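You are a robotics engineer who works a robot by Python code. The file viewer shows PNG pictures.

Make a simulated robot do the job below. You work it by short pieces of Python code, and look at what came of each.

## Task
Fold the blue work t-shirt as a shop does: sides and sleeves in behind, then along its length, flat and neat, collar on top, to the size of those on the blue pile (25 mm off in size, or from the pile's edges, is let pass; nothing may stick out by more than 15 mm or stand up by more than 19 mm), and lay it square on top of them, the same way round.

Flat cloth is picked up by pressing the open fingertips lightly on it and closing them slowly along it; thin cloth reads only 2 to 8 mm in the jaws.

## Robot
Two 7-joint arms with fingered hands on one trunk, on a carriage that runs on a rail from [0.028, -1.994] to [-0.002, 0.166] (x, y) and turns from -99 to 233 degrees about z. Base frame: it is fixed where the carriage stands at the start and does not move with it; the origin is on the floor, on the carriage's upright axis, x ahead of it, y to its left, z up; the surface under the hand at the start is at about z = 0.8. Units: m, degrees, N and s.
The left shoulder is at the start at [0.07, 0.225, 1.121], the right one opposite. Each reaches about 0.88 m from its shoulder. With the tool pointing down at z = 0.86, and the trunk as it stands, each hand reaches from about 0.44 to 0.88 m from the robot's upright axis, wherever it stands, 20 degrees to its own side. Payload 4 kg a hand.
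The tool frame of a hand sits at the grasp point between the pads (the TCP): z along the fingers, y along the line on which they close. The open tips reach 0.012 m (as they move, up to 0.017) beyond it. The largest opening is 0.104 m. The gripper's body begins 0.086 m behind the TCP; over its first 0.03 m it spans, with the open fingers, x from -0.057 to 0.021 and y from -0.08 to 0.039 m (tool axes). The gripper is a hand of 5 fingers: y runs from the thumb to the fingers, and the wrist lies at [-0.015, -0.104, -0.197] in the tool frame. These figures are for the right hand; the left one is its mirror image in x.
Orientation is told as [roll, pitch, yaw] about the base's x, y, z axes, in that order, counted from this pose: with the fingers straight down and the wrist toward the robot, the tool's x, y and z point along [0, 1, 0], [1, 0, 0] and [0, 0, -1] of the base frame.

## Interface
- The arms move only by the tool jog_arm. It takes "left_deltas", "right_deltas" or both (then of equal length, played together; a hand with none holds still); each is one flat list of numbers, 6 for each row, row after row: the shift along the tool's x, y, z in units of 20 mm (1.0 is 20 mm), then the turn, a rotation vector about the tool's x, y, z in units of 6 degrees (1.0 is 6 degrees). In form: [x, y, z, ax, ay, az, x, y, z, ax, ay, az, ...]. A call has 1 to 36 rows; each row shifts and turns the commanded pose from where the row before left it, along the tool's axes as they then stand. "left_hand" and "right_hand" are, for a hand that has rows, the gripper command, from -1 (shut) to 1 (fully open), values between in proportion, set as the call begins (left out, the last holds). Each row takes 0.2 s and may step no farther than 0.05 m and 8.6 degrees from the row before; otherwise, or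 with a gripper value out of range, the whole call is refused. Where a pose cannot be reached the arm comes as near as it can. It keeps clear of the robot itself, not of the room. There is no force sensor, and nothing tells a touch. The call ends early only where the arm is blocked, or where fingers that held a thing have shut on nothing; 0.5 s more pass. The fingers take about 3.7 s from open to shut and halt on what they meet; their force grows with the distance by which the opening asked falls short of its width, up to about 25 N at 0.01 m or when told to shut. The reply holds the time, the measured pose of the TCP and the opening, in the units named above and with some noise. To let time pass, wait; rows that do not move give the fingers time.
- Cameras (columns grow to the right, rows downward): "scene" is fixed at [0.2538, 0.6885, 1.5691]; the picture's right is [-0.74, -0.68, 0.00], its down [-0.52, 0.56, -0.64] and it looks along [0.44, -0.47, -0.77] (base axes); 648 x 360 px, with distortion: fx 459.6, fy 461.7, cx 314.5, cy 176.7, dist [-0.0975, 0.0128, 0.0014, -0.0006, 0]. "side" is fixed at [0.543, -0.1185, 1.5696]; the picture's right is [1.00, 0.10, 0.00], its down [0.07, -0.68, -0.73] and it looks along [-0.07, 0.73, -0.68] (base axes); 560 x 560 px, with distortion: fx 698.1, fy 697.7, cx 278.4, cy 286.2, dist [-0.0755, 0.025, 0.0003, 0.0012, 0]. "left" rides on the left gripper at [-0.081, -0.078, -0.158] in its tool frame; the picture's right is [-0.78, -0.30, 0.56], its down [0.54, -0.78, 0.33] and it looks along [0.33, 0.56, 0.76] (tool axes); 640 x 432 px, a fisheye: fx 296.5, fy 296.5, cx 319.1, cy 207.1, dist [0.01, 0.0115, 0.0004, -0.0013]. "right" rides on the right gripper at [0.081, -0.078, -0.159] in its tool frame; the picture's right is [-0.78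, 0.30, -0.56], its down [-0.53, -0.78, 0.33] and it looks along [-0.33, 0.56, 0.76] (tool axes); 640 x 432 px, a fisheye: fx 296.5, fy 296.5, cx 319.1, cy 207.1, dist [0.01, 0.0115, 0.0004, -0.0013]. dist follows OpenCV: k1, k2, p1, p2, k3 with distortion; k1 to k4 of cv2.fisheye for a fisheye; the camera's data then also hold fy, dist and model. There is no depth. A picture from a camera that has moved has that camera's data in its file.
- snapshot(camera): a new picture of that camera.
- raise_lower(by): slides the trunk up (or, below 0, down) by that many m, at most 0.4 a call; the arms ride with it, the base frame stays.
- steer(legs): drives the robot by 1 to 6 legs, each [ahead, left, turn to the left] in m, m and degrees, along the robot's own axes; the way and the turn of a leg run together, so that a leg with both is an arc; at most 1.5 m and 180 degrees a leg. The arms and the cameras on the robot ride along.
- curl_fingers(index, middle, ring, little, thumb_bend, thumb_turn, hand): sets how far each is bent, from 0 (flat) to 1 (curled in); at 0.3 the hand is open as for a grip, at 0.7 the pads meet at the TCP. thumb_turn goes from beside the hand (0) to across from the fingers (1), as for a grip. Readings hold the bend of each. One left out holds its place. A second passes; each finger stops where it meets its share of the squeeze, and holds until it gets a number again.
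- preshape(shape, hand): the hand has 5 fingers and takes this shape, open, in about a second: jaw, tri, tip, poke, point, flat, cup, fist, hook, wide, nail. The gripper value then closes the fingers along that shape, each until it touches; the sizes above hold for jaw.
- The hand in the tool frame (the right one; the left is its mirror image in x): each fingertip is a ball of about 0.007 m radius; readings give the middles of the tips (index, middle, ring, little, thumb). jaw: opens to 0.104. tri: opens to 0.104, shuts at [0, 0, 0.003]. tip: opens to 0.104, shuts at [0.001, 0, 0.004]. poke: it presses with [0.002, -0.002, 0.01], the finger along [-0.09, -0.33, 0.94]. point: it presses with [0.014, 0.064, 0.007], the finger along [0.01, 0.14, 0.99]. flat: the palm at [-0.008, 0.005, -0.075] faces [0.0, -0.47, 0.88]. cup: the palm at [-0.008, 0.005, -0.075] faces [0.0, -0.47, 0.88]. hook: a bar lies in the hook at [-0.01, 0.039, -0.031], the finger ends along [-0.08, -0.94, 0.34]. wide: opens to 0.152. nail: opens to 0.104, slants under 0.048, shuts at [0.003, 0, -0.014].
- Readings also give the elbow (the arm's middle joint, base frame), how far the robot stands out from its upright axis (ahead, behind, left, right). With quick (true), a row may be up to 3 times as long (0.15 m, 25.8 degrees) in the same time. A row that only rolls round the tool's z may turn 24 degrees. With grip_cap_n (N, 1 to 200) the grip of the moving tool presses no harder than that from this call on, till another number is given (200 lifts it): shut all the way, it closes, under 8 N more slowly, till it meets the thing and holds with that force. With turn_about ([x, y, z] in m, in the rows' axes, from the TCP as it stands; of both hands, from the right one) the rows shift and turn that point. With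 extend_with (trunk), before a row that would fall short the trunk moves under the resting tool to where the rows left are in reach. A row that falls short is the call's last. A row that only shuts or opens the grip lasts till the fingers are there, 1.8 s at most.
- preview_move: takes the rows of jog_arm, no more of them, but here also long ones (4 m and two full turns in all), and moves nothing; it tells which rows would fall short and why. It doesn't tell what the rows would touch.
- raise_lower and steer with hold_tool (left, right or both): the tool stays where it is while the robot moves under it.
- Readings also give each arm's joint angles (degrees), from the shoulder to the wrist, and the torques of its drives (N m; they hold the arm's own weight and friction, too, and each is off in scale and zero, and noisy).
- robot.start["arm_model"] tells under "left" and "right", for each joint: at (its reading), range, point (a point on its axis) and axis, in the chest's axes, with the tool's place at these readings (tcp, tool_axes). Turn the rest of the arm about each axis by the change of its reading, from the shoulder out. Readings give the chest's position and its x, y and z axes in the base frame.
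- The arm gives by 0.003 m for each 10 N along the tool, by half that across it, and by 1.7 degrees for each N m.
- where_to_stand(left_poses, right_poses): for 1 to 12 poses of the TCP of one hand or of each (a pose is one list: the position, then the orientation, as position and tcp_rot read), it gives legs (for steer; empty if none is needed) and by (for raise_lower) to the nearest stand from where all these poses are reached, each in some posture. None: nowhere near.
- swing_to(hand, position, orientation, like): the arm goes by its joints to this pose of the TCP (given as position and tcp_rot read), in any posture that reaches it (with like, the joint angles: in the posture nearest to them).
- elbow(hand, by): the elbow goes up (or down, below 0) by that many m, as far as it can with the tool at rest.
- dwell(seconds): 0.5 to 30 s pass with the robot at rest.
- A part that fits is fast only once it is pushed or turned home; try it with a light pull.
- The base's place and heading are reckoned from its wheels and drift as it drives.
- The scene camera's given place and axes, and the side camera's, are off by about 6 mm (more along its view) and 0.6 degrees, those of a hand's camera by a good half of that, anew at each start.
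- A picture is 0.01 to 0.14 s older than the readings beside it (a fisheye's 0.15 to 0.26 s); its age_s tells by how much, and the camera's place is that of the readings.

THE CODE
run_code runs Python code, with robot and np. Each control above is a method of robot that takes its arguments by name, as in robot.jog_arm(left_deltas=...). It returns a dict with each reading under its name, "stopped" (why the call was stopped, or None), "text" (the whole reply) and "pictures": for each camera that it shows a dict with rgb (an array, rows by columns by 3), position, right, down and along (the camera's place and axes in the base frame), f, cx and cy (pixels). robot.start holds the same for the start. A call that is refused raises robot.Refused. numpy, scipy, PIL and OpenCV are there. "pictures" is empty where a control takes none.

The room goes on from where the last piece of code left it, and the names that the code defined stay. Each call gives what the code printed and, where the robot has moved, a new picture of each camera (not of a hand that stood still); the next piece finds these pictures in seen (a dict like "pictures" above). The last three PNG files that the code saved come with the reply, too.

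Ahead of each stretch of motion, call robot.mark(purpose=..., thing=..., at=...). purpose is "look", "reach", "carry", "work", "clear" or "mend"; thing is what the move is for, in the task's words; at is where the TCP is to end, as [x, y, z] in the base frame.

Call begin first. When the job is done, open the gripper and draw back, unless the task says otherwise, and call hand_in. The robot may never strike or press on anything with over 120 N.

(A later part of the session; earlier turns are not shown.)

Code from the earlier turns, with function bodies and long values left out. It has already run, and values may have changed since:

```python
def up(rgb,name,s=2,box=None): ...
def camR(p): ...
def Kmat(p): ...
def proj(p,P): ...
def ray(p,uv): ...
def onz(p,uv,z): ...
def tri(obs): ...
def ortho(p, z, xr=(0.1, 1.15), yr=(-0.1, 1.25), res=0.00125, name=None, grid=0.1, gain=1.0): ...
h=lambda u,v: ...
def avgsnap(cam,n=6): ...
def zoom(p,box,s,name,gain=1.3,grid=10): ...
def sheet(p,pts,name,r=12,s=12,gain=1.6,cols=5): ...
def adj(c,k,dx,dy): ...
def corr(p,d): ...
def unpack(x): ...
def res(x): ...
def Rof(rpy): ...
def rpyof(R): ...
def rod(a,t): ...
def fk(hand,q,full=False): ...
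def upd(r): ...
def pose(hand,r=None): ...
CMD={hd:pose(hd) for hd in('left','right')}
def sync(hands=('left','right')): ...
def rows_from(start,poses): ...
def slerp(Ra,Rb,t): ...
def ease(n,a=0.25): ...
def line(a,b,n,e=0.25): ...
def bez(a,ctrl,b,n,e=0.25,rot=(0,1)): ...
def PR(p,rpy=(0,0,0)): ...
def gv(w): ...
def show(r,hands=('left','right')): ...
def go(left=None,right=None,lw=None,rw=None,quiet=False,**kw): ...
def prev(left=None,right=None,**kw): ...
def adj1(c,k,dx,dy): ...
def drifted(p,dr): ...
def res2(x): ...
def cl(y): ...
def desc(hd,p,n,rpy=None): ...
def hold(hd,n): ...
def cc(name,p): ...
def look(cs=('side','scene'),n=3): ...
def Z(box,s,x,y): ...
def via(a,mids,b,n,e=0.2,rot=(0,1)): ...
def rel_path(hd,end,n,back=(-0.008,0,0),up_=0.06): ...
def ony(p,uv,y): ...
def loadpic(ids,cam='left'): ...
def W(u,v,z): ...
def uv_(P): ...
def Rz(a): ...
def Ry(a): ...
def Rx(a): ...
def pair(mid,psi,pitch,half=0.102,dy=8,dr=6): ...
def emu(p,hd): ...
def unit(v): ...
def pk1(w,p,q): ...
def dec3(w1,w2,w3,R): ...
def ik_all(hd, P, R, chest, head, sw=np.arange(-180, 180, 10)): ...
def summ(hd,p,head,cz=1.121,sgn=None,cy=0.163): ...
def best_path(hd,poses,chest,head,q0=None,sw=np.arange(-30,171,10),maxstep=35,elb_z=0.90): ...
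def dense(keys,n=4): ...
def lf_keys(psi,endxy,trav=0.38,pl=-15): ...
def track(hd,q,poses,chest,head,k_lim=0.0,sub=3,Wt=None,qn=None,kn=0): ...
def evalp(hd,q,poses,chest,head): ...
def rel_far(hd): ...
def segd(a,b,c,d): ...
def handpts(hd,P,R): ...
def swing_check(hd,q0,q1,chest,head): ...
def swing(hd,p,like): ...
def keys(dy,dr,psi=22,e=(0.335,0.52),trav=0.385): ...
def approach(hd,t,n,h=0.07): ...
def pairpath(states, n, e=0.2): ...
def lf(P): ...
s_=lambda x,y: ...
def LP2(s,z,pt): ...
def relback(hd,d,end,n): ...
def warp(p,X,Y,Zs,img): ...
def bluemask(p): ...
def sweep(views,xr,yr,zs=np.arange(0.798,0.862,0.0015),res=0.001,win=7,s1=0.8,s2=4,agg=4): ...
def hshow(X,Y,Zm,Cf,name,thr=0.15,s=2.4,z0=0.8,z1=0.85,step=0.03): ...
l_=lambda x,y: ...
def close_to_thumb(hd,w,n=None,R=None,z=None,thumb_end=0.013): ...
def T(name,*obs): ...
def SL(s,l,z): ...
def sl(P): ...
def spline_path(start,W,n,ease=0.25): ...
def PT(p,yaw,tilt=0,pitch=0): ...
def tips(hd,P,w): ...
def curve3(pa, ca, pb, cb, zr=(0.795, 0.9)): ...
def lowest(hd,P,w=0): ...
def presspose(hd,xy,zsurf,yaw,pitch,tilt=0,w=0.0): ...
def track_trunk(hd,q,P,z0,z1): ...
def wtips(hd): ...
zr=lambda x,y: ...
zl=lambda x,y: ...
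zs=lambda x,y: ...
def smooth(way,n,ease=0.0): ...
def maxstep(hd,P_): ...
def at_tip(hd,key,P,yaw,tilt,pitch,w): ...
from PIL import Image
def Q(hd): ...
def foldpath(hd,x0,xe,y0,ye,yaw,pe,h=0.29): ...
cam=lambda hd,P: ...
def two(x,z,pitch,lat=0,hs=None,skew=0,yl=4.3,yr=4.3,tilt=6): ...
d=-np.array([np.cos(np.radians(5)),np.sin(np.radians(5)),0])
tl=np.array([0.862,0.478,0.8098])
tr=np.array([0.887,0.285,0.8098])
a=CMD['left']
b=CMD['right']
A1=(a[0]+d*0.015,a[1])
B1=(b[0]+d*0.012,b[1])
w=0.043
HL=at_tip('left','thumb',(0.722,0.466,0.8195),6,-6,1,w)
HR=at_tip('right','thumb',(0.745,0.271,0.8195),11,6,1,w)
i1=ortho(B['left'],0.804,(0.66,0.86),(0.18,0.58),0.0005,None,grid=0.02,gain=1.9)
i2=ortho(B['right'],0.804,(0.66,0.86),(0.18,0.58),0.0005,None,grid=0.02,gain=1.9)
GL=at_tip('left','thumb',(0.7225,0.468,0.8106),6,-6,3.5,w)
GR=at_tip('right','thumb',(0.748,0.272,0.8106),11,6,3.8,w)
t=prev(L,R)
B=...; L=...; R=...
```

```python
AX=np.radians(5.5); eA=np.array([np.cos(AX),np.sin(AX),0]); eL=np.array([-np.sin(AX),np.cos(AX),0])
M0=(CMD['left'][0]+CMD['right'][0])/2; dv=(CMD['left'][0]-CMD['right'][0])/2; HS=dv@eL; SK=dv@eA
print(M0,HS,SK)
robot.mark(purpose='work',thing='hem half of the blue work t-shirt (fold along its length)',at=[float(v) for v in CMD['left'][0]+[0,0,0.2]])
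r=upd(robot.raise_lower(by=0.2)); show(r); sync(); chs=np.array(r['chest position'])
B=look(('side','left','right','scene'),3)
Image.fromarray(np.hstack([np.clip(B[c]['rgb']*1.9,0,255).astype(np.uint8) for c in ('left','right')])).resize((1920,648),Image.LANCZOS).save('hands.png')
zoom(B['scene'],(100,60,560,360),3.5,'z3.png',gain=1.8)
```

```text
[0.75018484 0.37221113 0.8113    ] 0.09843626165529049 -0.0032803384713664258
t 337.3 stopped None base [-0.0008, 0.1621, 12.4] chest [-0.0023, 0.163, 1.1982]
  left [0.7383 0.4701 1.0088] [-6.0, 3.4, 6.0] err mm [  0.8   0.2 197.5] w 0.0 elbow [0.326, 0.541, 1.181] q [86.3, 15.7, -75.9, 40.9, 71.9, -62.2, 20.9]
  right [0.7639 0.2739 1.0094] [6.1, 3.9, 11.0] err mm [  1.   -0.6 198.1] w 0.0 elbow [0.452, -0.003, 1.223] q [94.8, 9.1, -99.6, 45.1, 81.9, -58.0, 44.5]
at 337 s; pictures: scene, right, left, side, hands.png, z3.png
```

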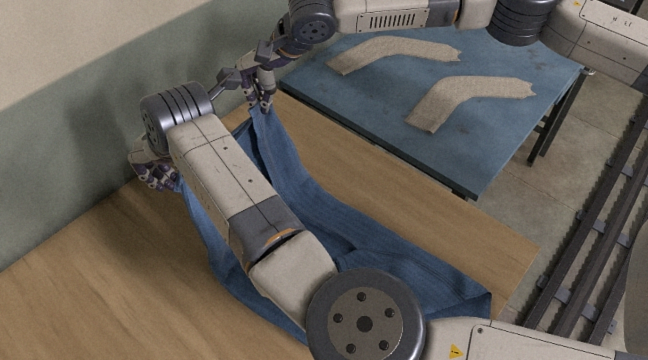

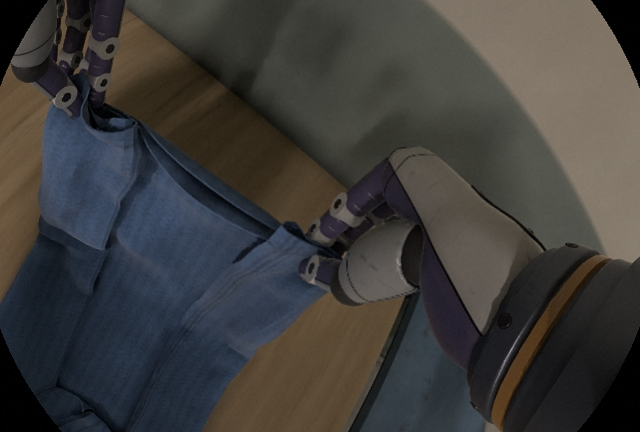

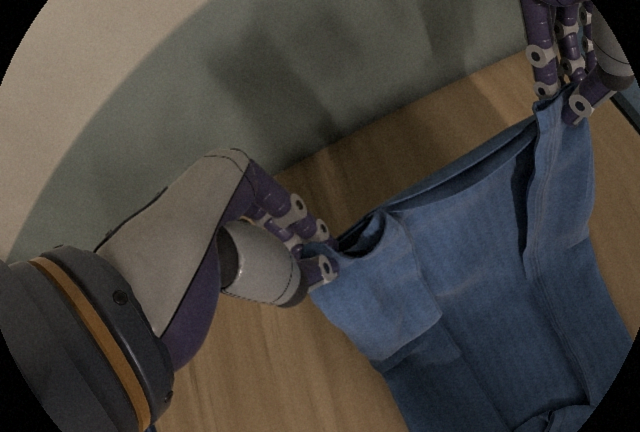

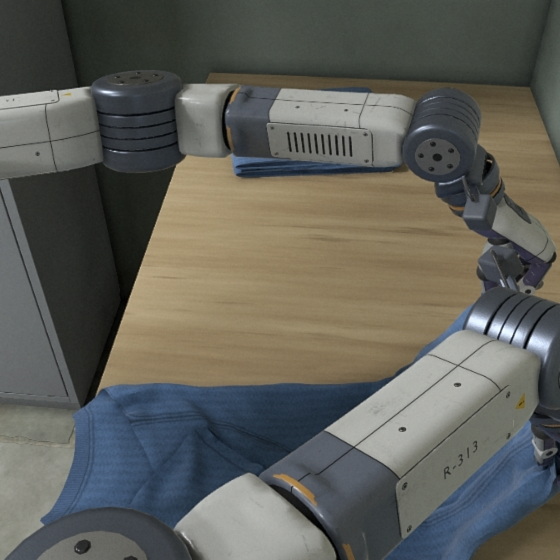

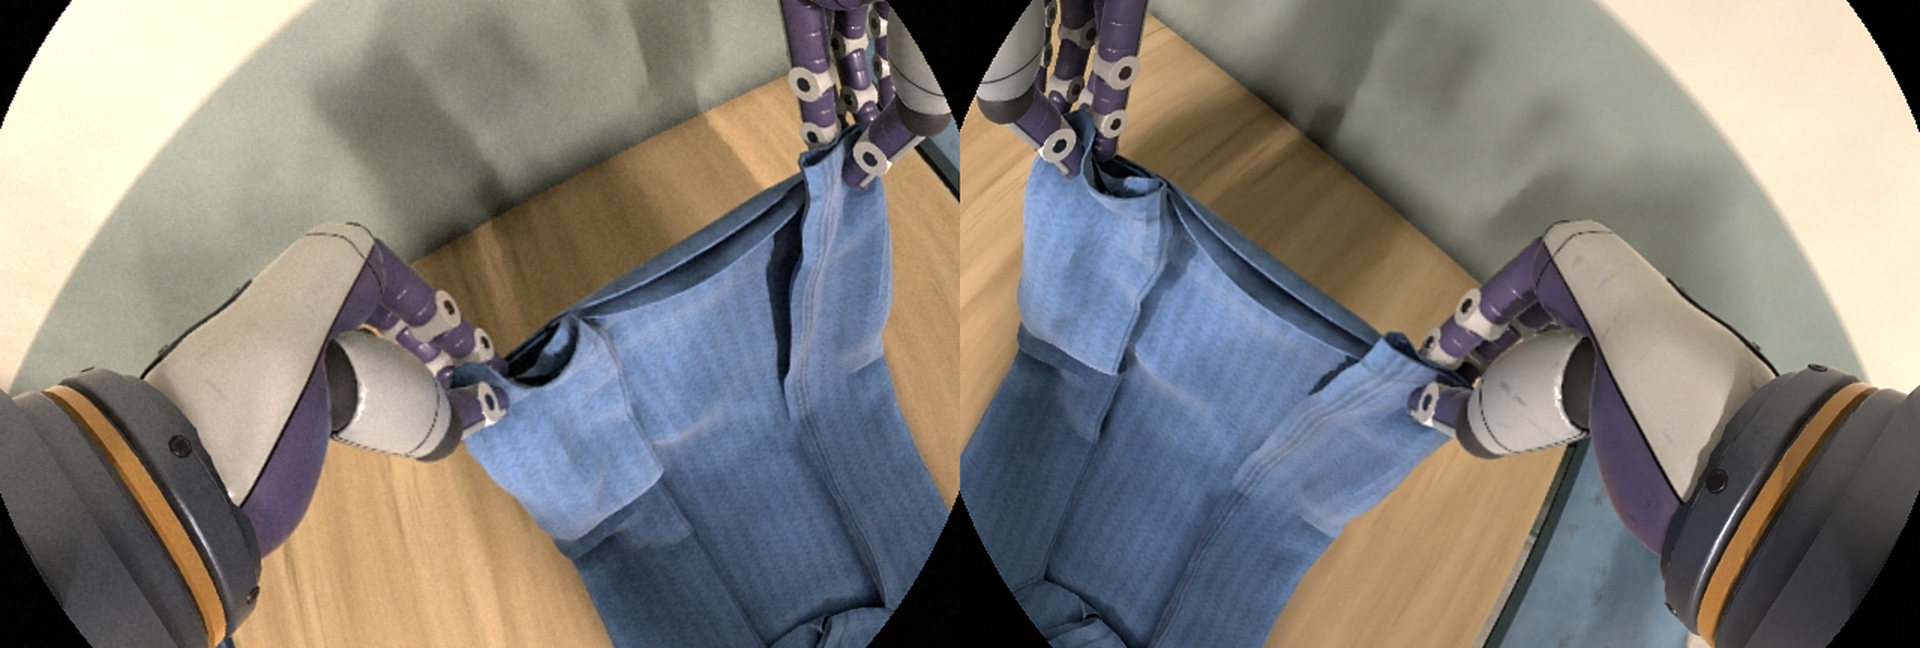

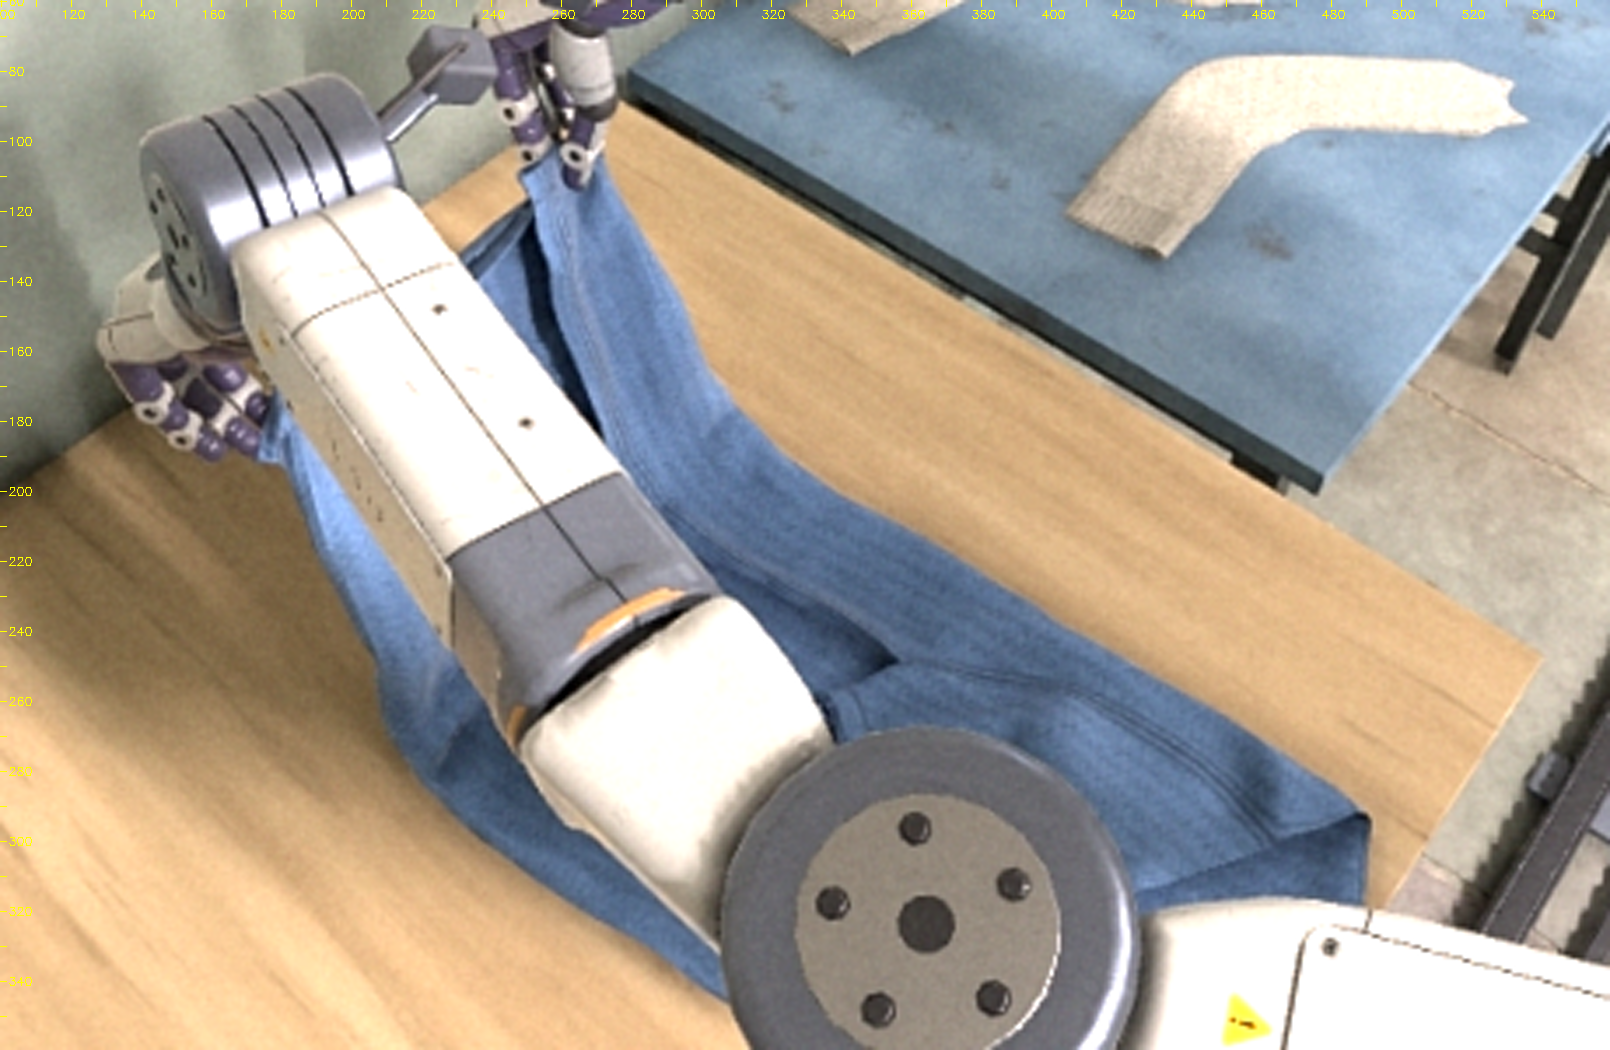

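```python
def two(x,z,pitch,lat=0,hs=None,skew=None,yl=6,yr=11,tilt=6):
    hs=HS if hs is None else hs; skew=SK if skew is None else skew
    m=M0+eA*(x-M0[0])/eA[0]+eL*lat; m[2]=z
    return PT(m+eL*hs+eA*skew,yl,-tilt,pitch),PT(m-eL*hs-eA*skew,yr,tilt,pitch)
E=two(0.785,1.10,-6,hs=HS+0.001)
L=line(CMD['left'],E[0],9); R=line(CMD['right'],E[1],9)
t=prev(L,R); print(t[:300])
if t.startswith('every'):
    robot.mark(purpose='work',thing='hem half of the blue work t-shirt (fold along its length)',at=[float(v) for v in E[0][0]])
    go(left=L,right=R)
    B=look(('side','left','right','scene'),3)
    Image.fromarray(np.hstack([np.clip(B[c]['rgb']*1.9,0,255).astype(np.uint8) for c in ('left','right')])).resize((1920,648),Image.LANCZOS).save('hands.png')
    zoom(B['scene'],(100,20,560,360),3.2,'z3.png',gain=1.8)
    zoom(B['side'],(0,300,400,560),3.5,'z1.png',gain=1.6)
```

```text
every row is in reach
t 339.6 stopped None base [-0.0008, 0.1621, 12.4] chest [-0.0026, 0.1628, 1.1982]
  left [0.7722 0.4745 1.1012] [-5.9, -5.8, 6.0] err mm [-0.   0.3  1.2] w 0.0 elbow [0.333, 0.524, 1.22] q [92.6, 12.6, -72.1, 34.7, 70.0, -59.8, 17.2]
  right [0.7979 0.2766 1.1004] [6.0, -6.3, 11.0] err mm [ 0.1 -0.3  0.4] w 0.0 elbow [0.447, 0.001, 1.256] q [100.2, 8.4, -96.6, 42.4, 77.5, -56.3, 43.2]
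at 340 s; pictures: scene, right, left, side, hands.png, z3.png, z1.png
```

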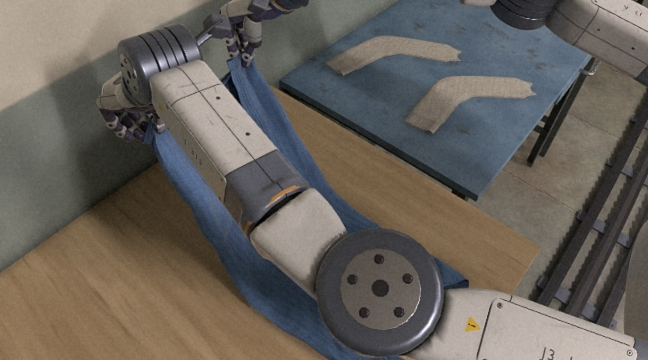

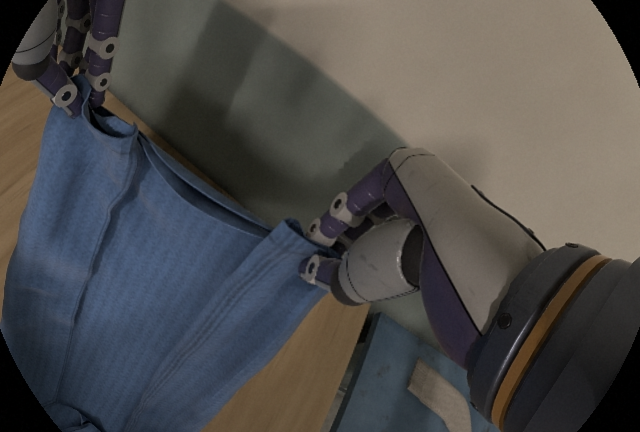

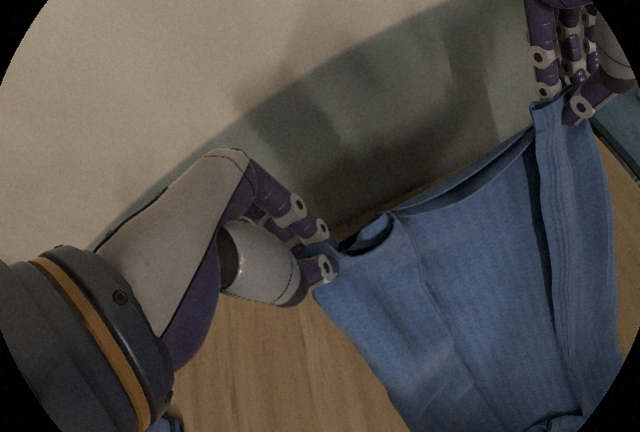

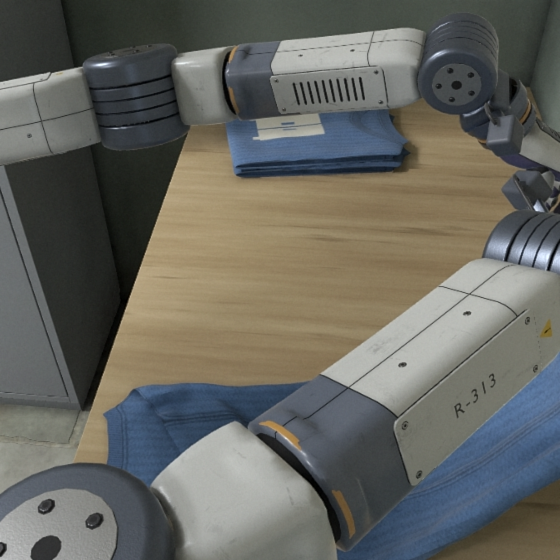

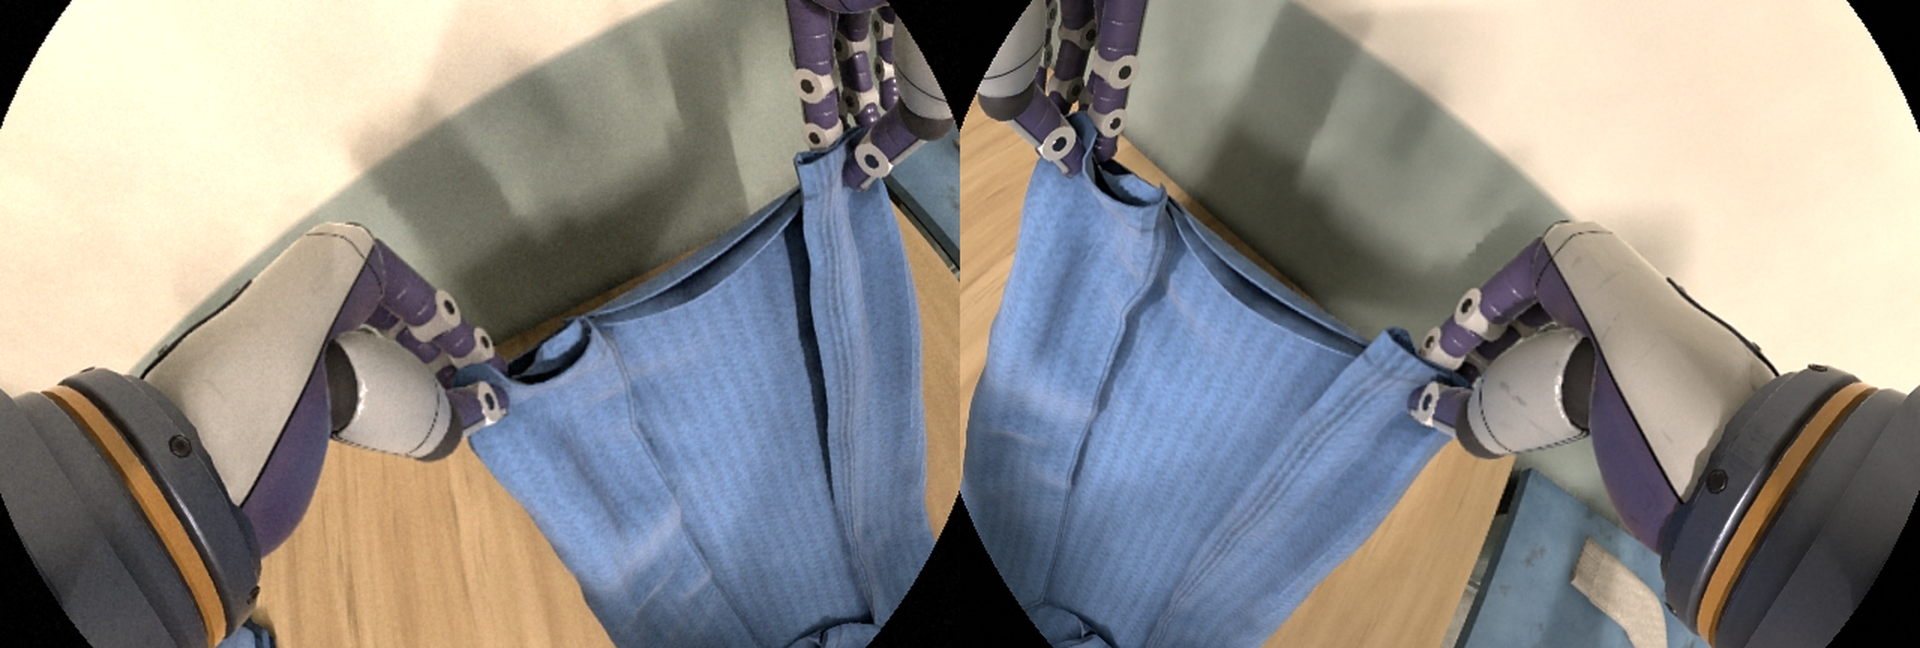

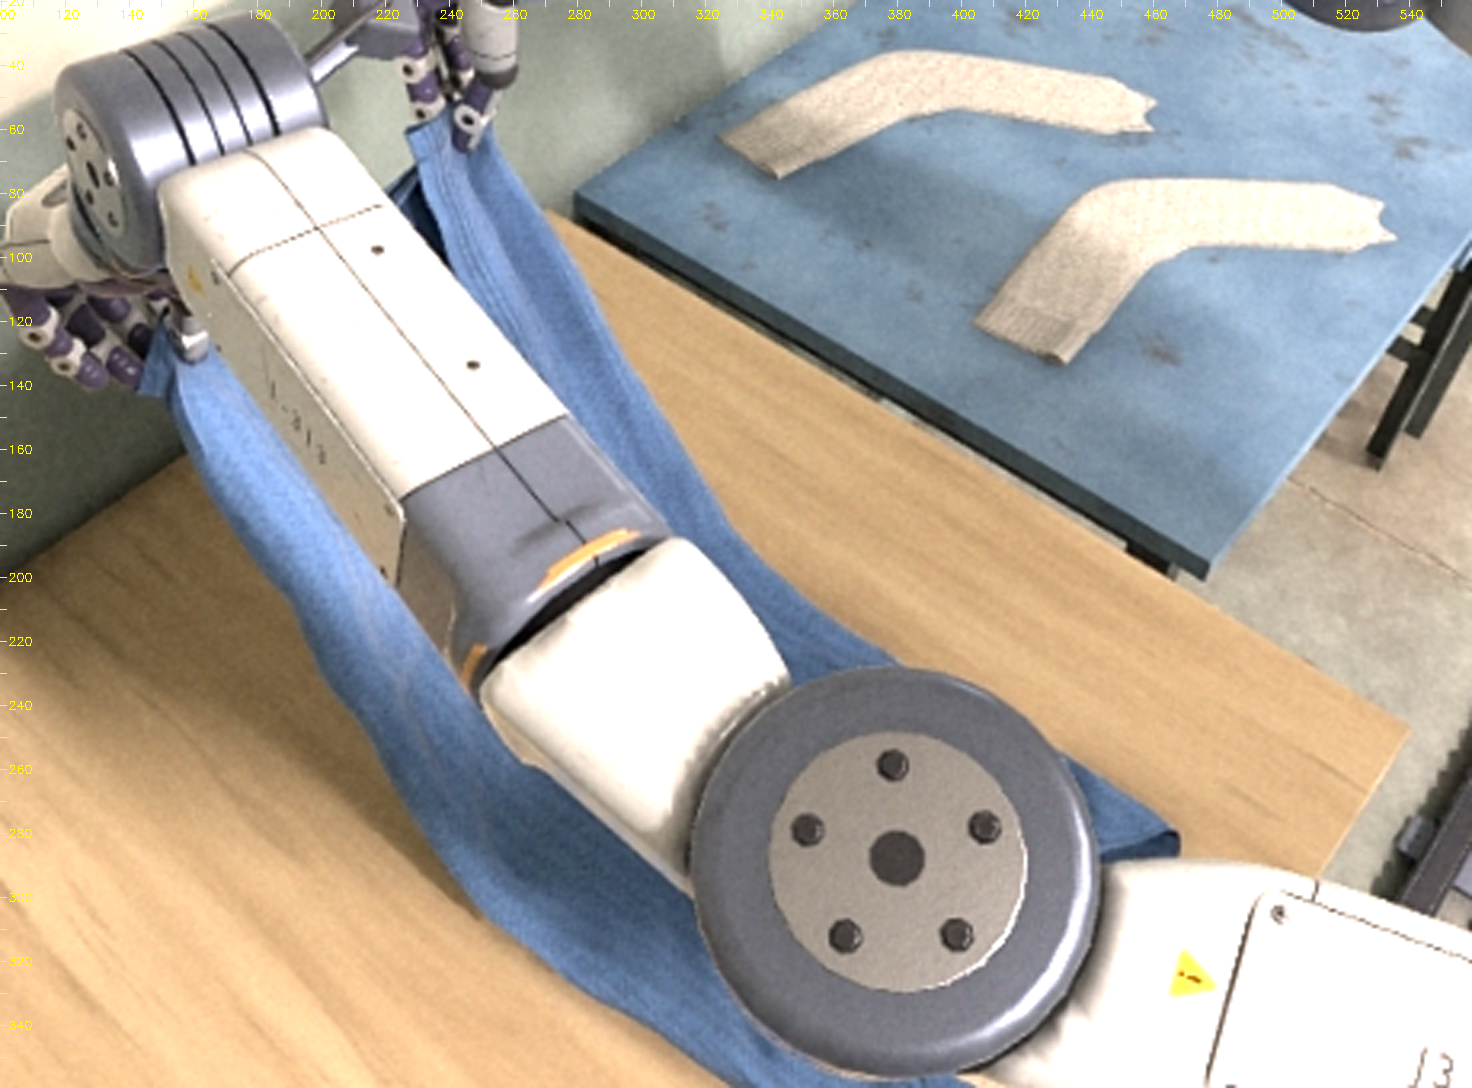

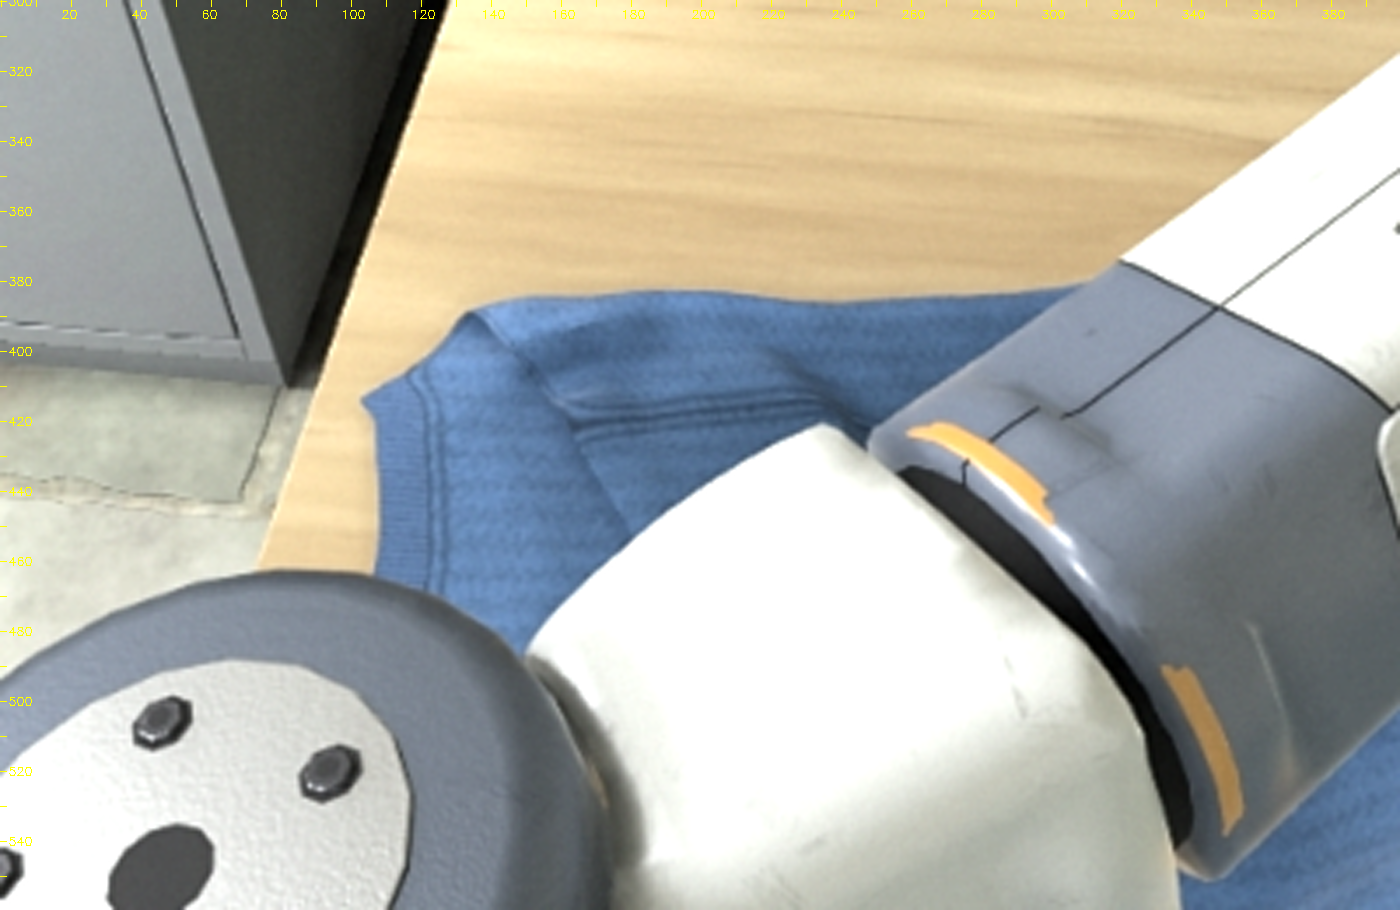

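```python
print('R shoulder',onz(B['scene'],(467,280),0.81),'L shoulder',onz(B['side'],(133,389),0.81),'L collar tip',onz(B['side'],(103,413),0.803))
zoom(B['scene'],(90,20,300,220),6,'z3.png',gain=1.8)
zoom(B['left'],(260,60,640,432),3.5,'z2.png',gain=2.0)
zoom(B['right'],(0,40,380,432),3.5,'z1.png',gain=2.0)
# outer edges: intersect silhouettes
print('L edge',curve3(B['scene'],[(155,150),(165,170),(190,205),(205,235),(230,275)],B['left'],[(312,292),(335,325),(360,358),(385,390),(408,430)],zr=(0.82,1.12)))
print('R edge',curve3(B['scene'],[(252,63),(270,88),(295,135),(325,185),(350,210)],B['right'],[(330,292),(305,322),(280,350),(250,380),(205,430)],zr=(0.82,1.12)))
```

```text
R shoulder [[0.31699947 0.20301949 0.81      ]] L shoulder [[0.2896131  0.46188178 0.81      ]] L collar tip [[0.25714078 0.42259003 0.803     ]]
L edge [[0.7554 0.4974 1.077  0.1088]
 [0.7386 0.5002 1.0465 0.4357]
 [0.6969 0.498  0.9925 0.2509]
 [0.6672 0.5033 0.943  0.1824]
 [0.6176 0.5057 0.8735 8.4808]]
R edge [[ 0.8023  0.2551  1.08    7.5931]
 [ 0.7718  0.2445  1.033   0.1947]
 [ 0.7292  0.2273  0.927   0.1897]
 [ 0.6565  0.2168  0.82    3.2595]
 [ 0.5759  0.2315  0.82   54.0012]]
at 340 s; pictures: z3.png, z2.png, z1.png
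```

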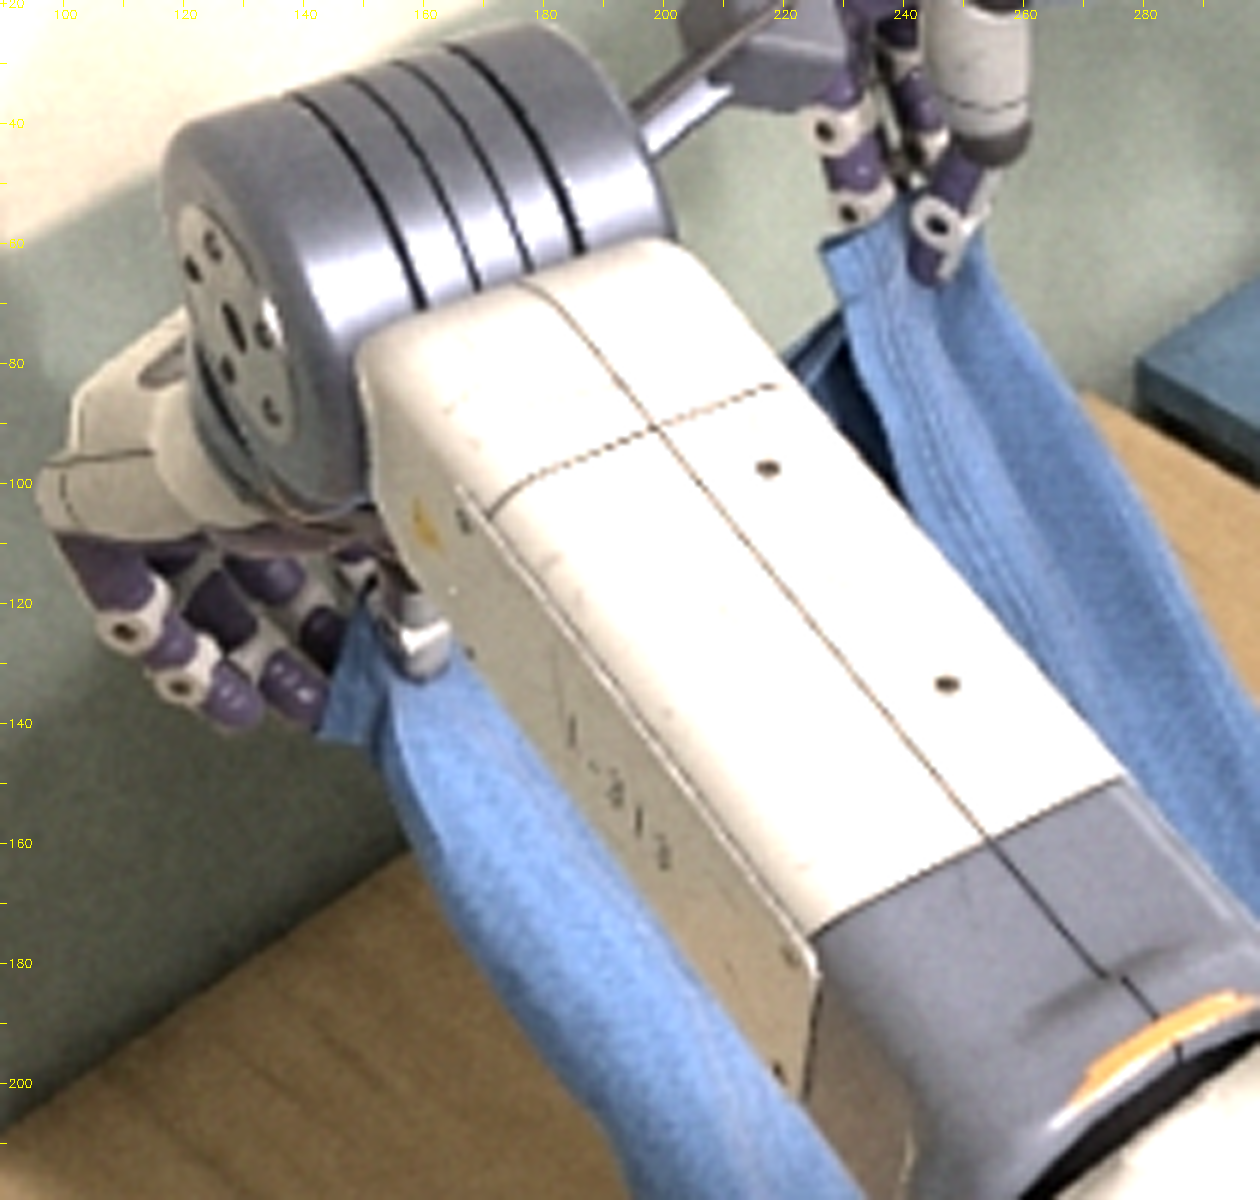

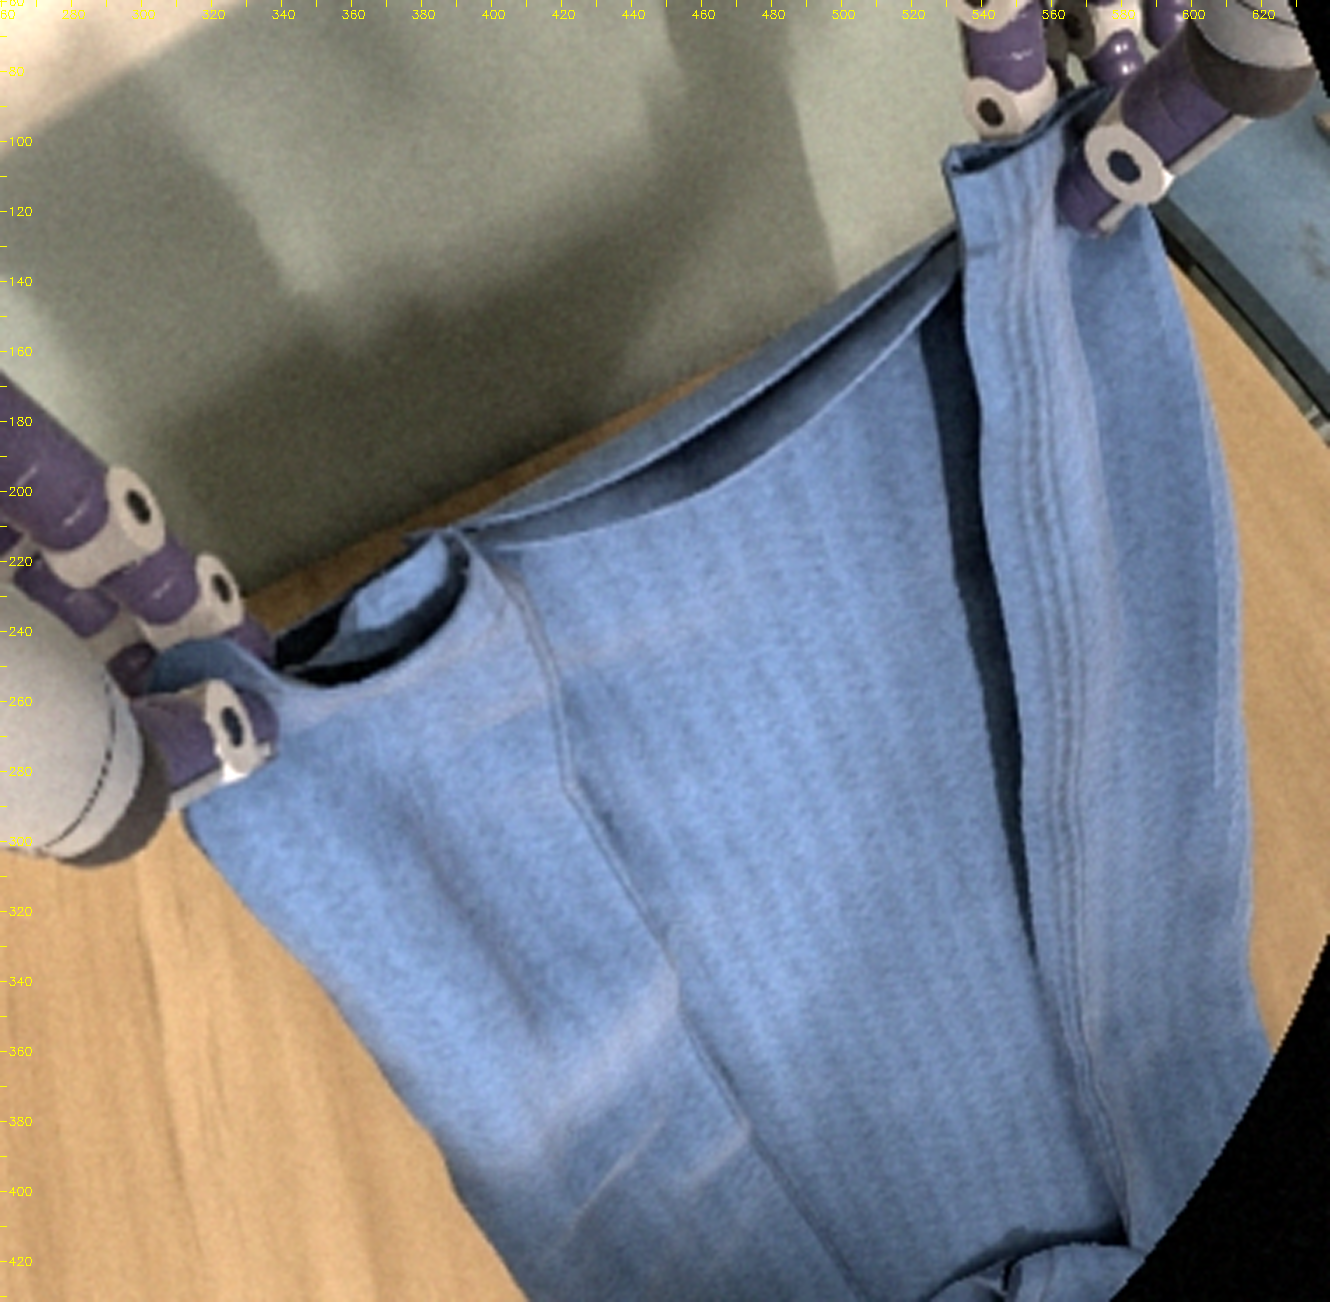

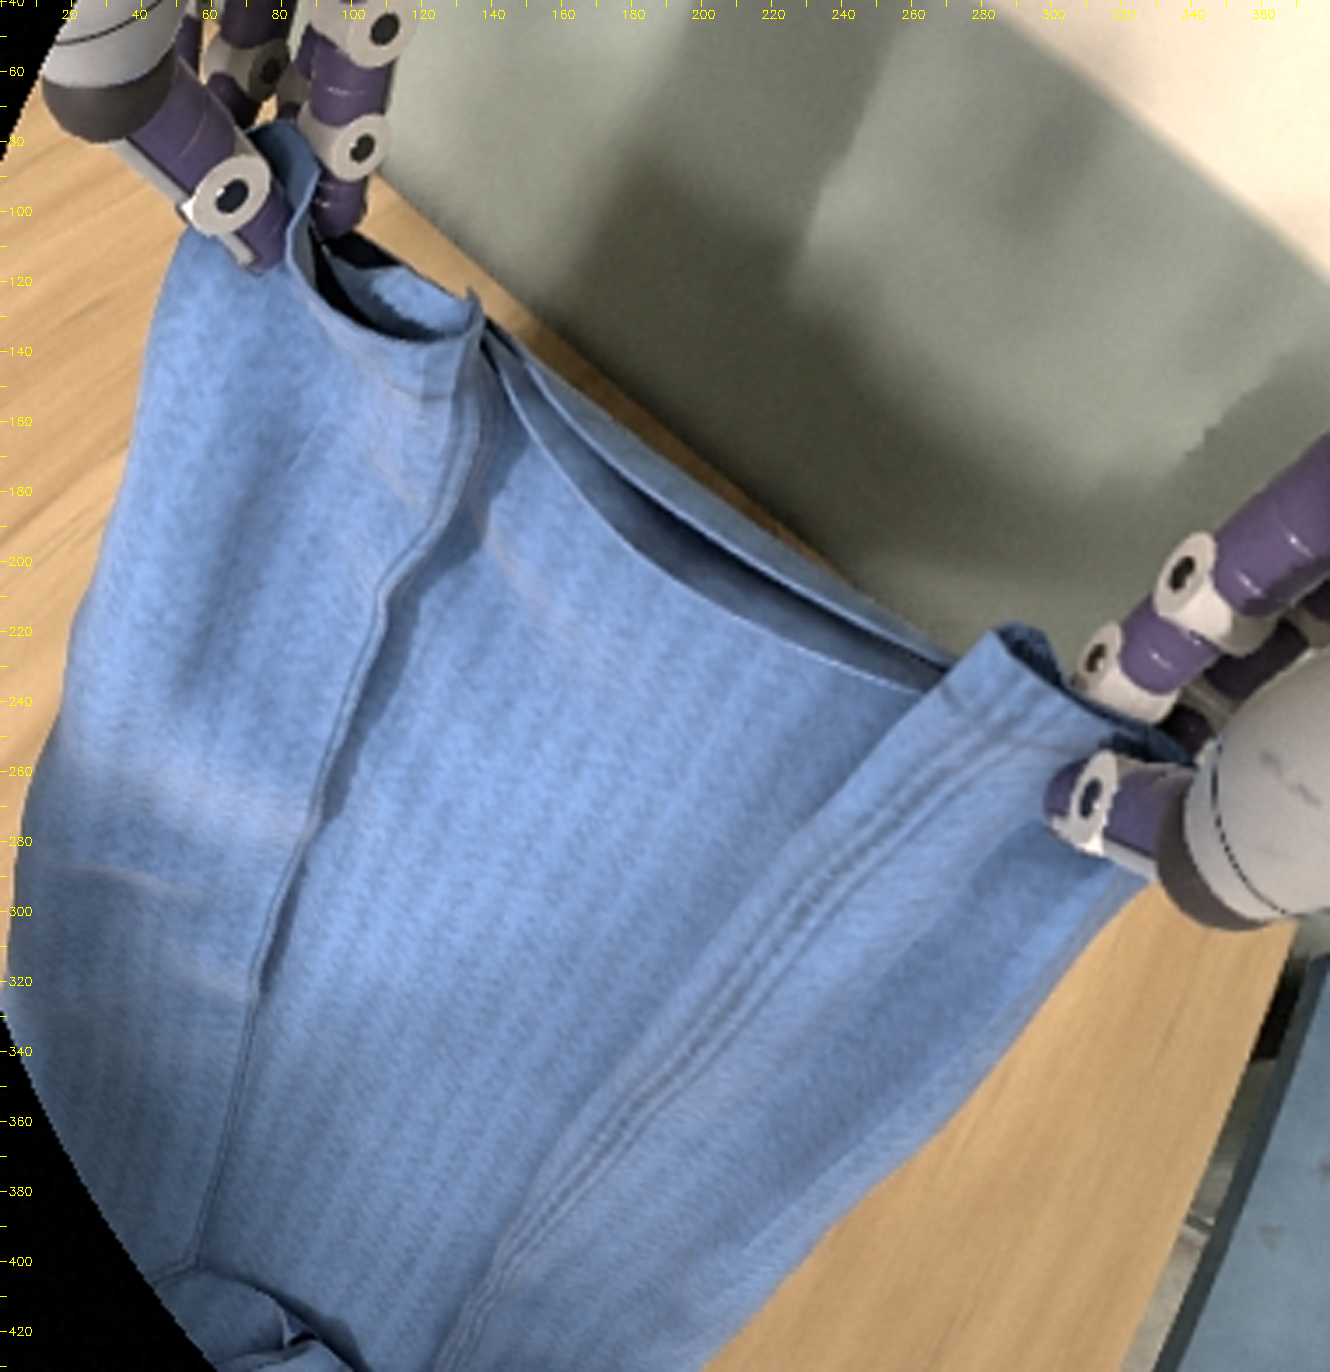

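```python
E=two(0.787,1.133,-6,hs=HS+0.001)
L=line(CMD['left'],E[0],4); R=line(CMD['right'],E[1],4)
E2=two(0.66,1.105,-3,hs=HS+0.001)
L+=bez(E[0],[E[0][0]+[-0.04,-0.004,0.0]],E2[0],9); R+=bez(E[1],[E[1][0]+[-0.04,-0.004,0.0]],E2[1],9)
t=prev(L,R); print(t[:300])
if t.startswith('every'):
    robot.mark(purpose='work',thing='hem half of the blue work t-shirt (fold along its length)',at=[float(v) for v in E2[0][0]])
    go(left=L,right=R)
    B=look(('side','left','right','scene'),3)
    Image.fromarray(np.hstack([np.clip(B[c]['rgb']*1.9,0,255).astype(np.uint8) for c in ('left','right')])).resize((1920,648),Image.LANCZOS).save('hands.png')
    zoom(B['scene'],(100,20,560,360),3.2,'z3.png',gain=1.8)
    zoom(B['side'],(0,200,560,560),3,'z1.png',gain=1.6)
```

```text
every row is in reach
t 343.5 stopped None base [-0.0008, 0.1621, 12.4] chest [-0.0025, 0.163, 1.1996]
  left [0.6467 0.4623 1.1064] [-5.8, -3.0, 5.8] err mm [-0.5  0.1  1.4] w 0.0 elbow [0.26, 0.636, 1.208] q [90.6, 35.3, -74.2, 80.9, 66.9, -71.3, 41.1]
  right [0.6726 0.2654 1.1051] [5.9, -3.4, 10.8] err mm [-0.2  0.5  0.1] w 0.0 elbow [0.438, -0.085, 1.294] q [107.8, 22.6, -100.7, 81.9, 72.2, -65.4, 69.2]
at 344 s; pictures: scene, right, left, side, hands.png, z3.png, z1.png
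```

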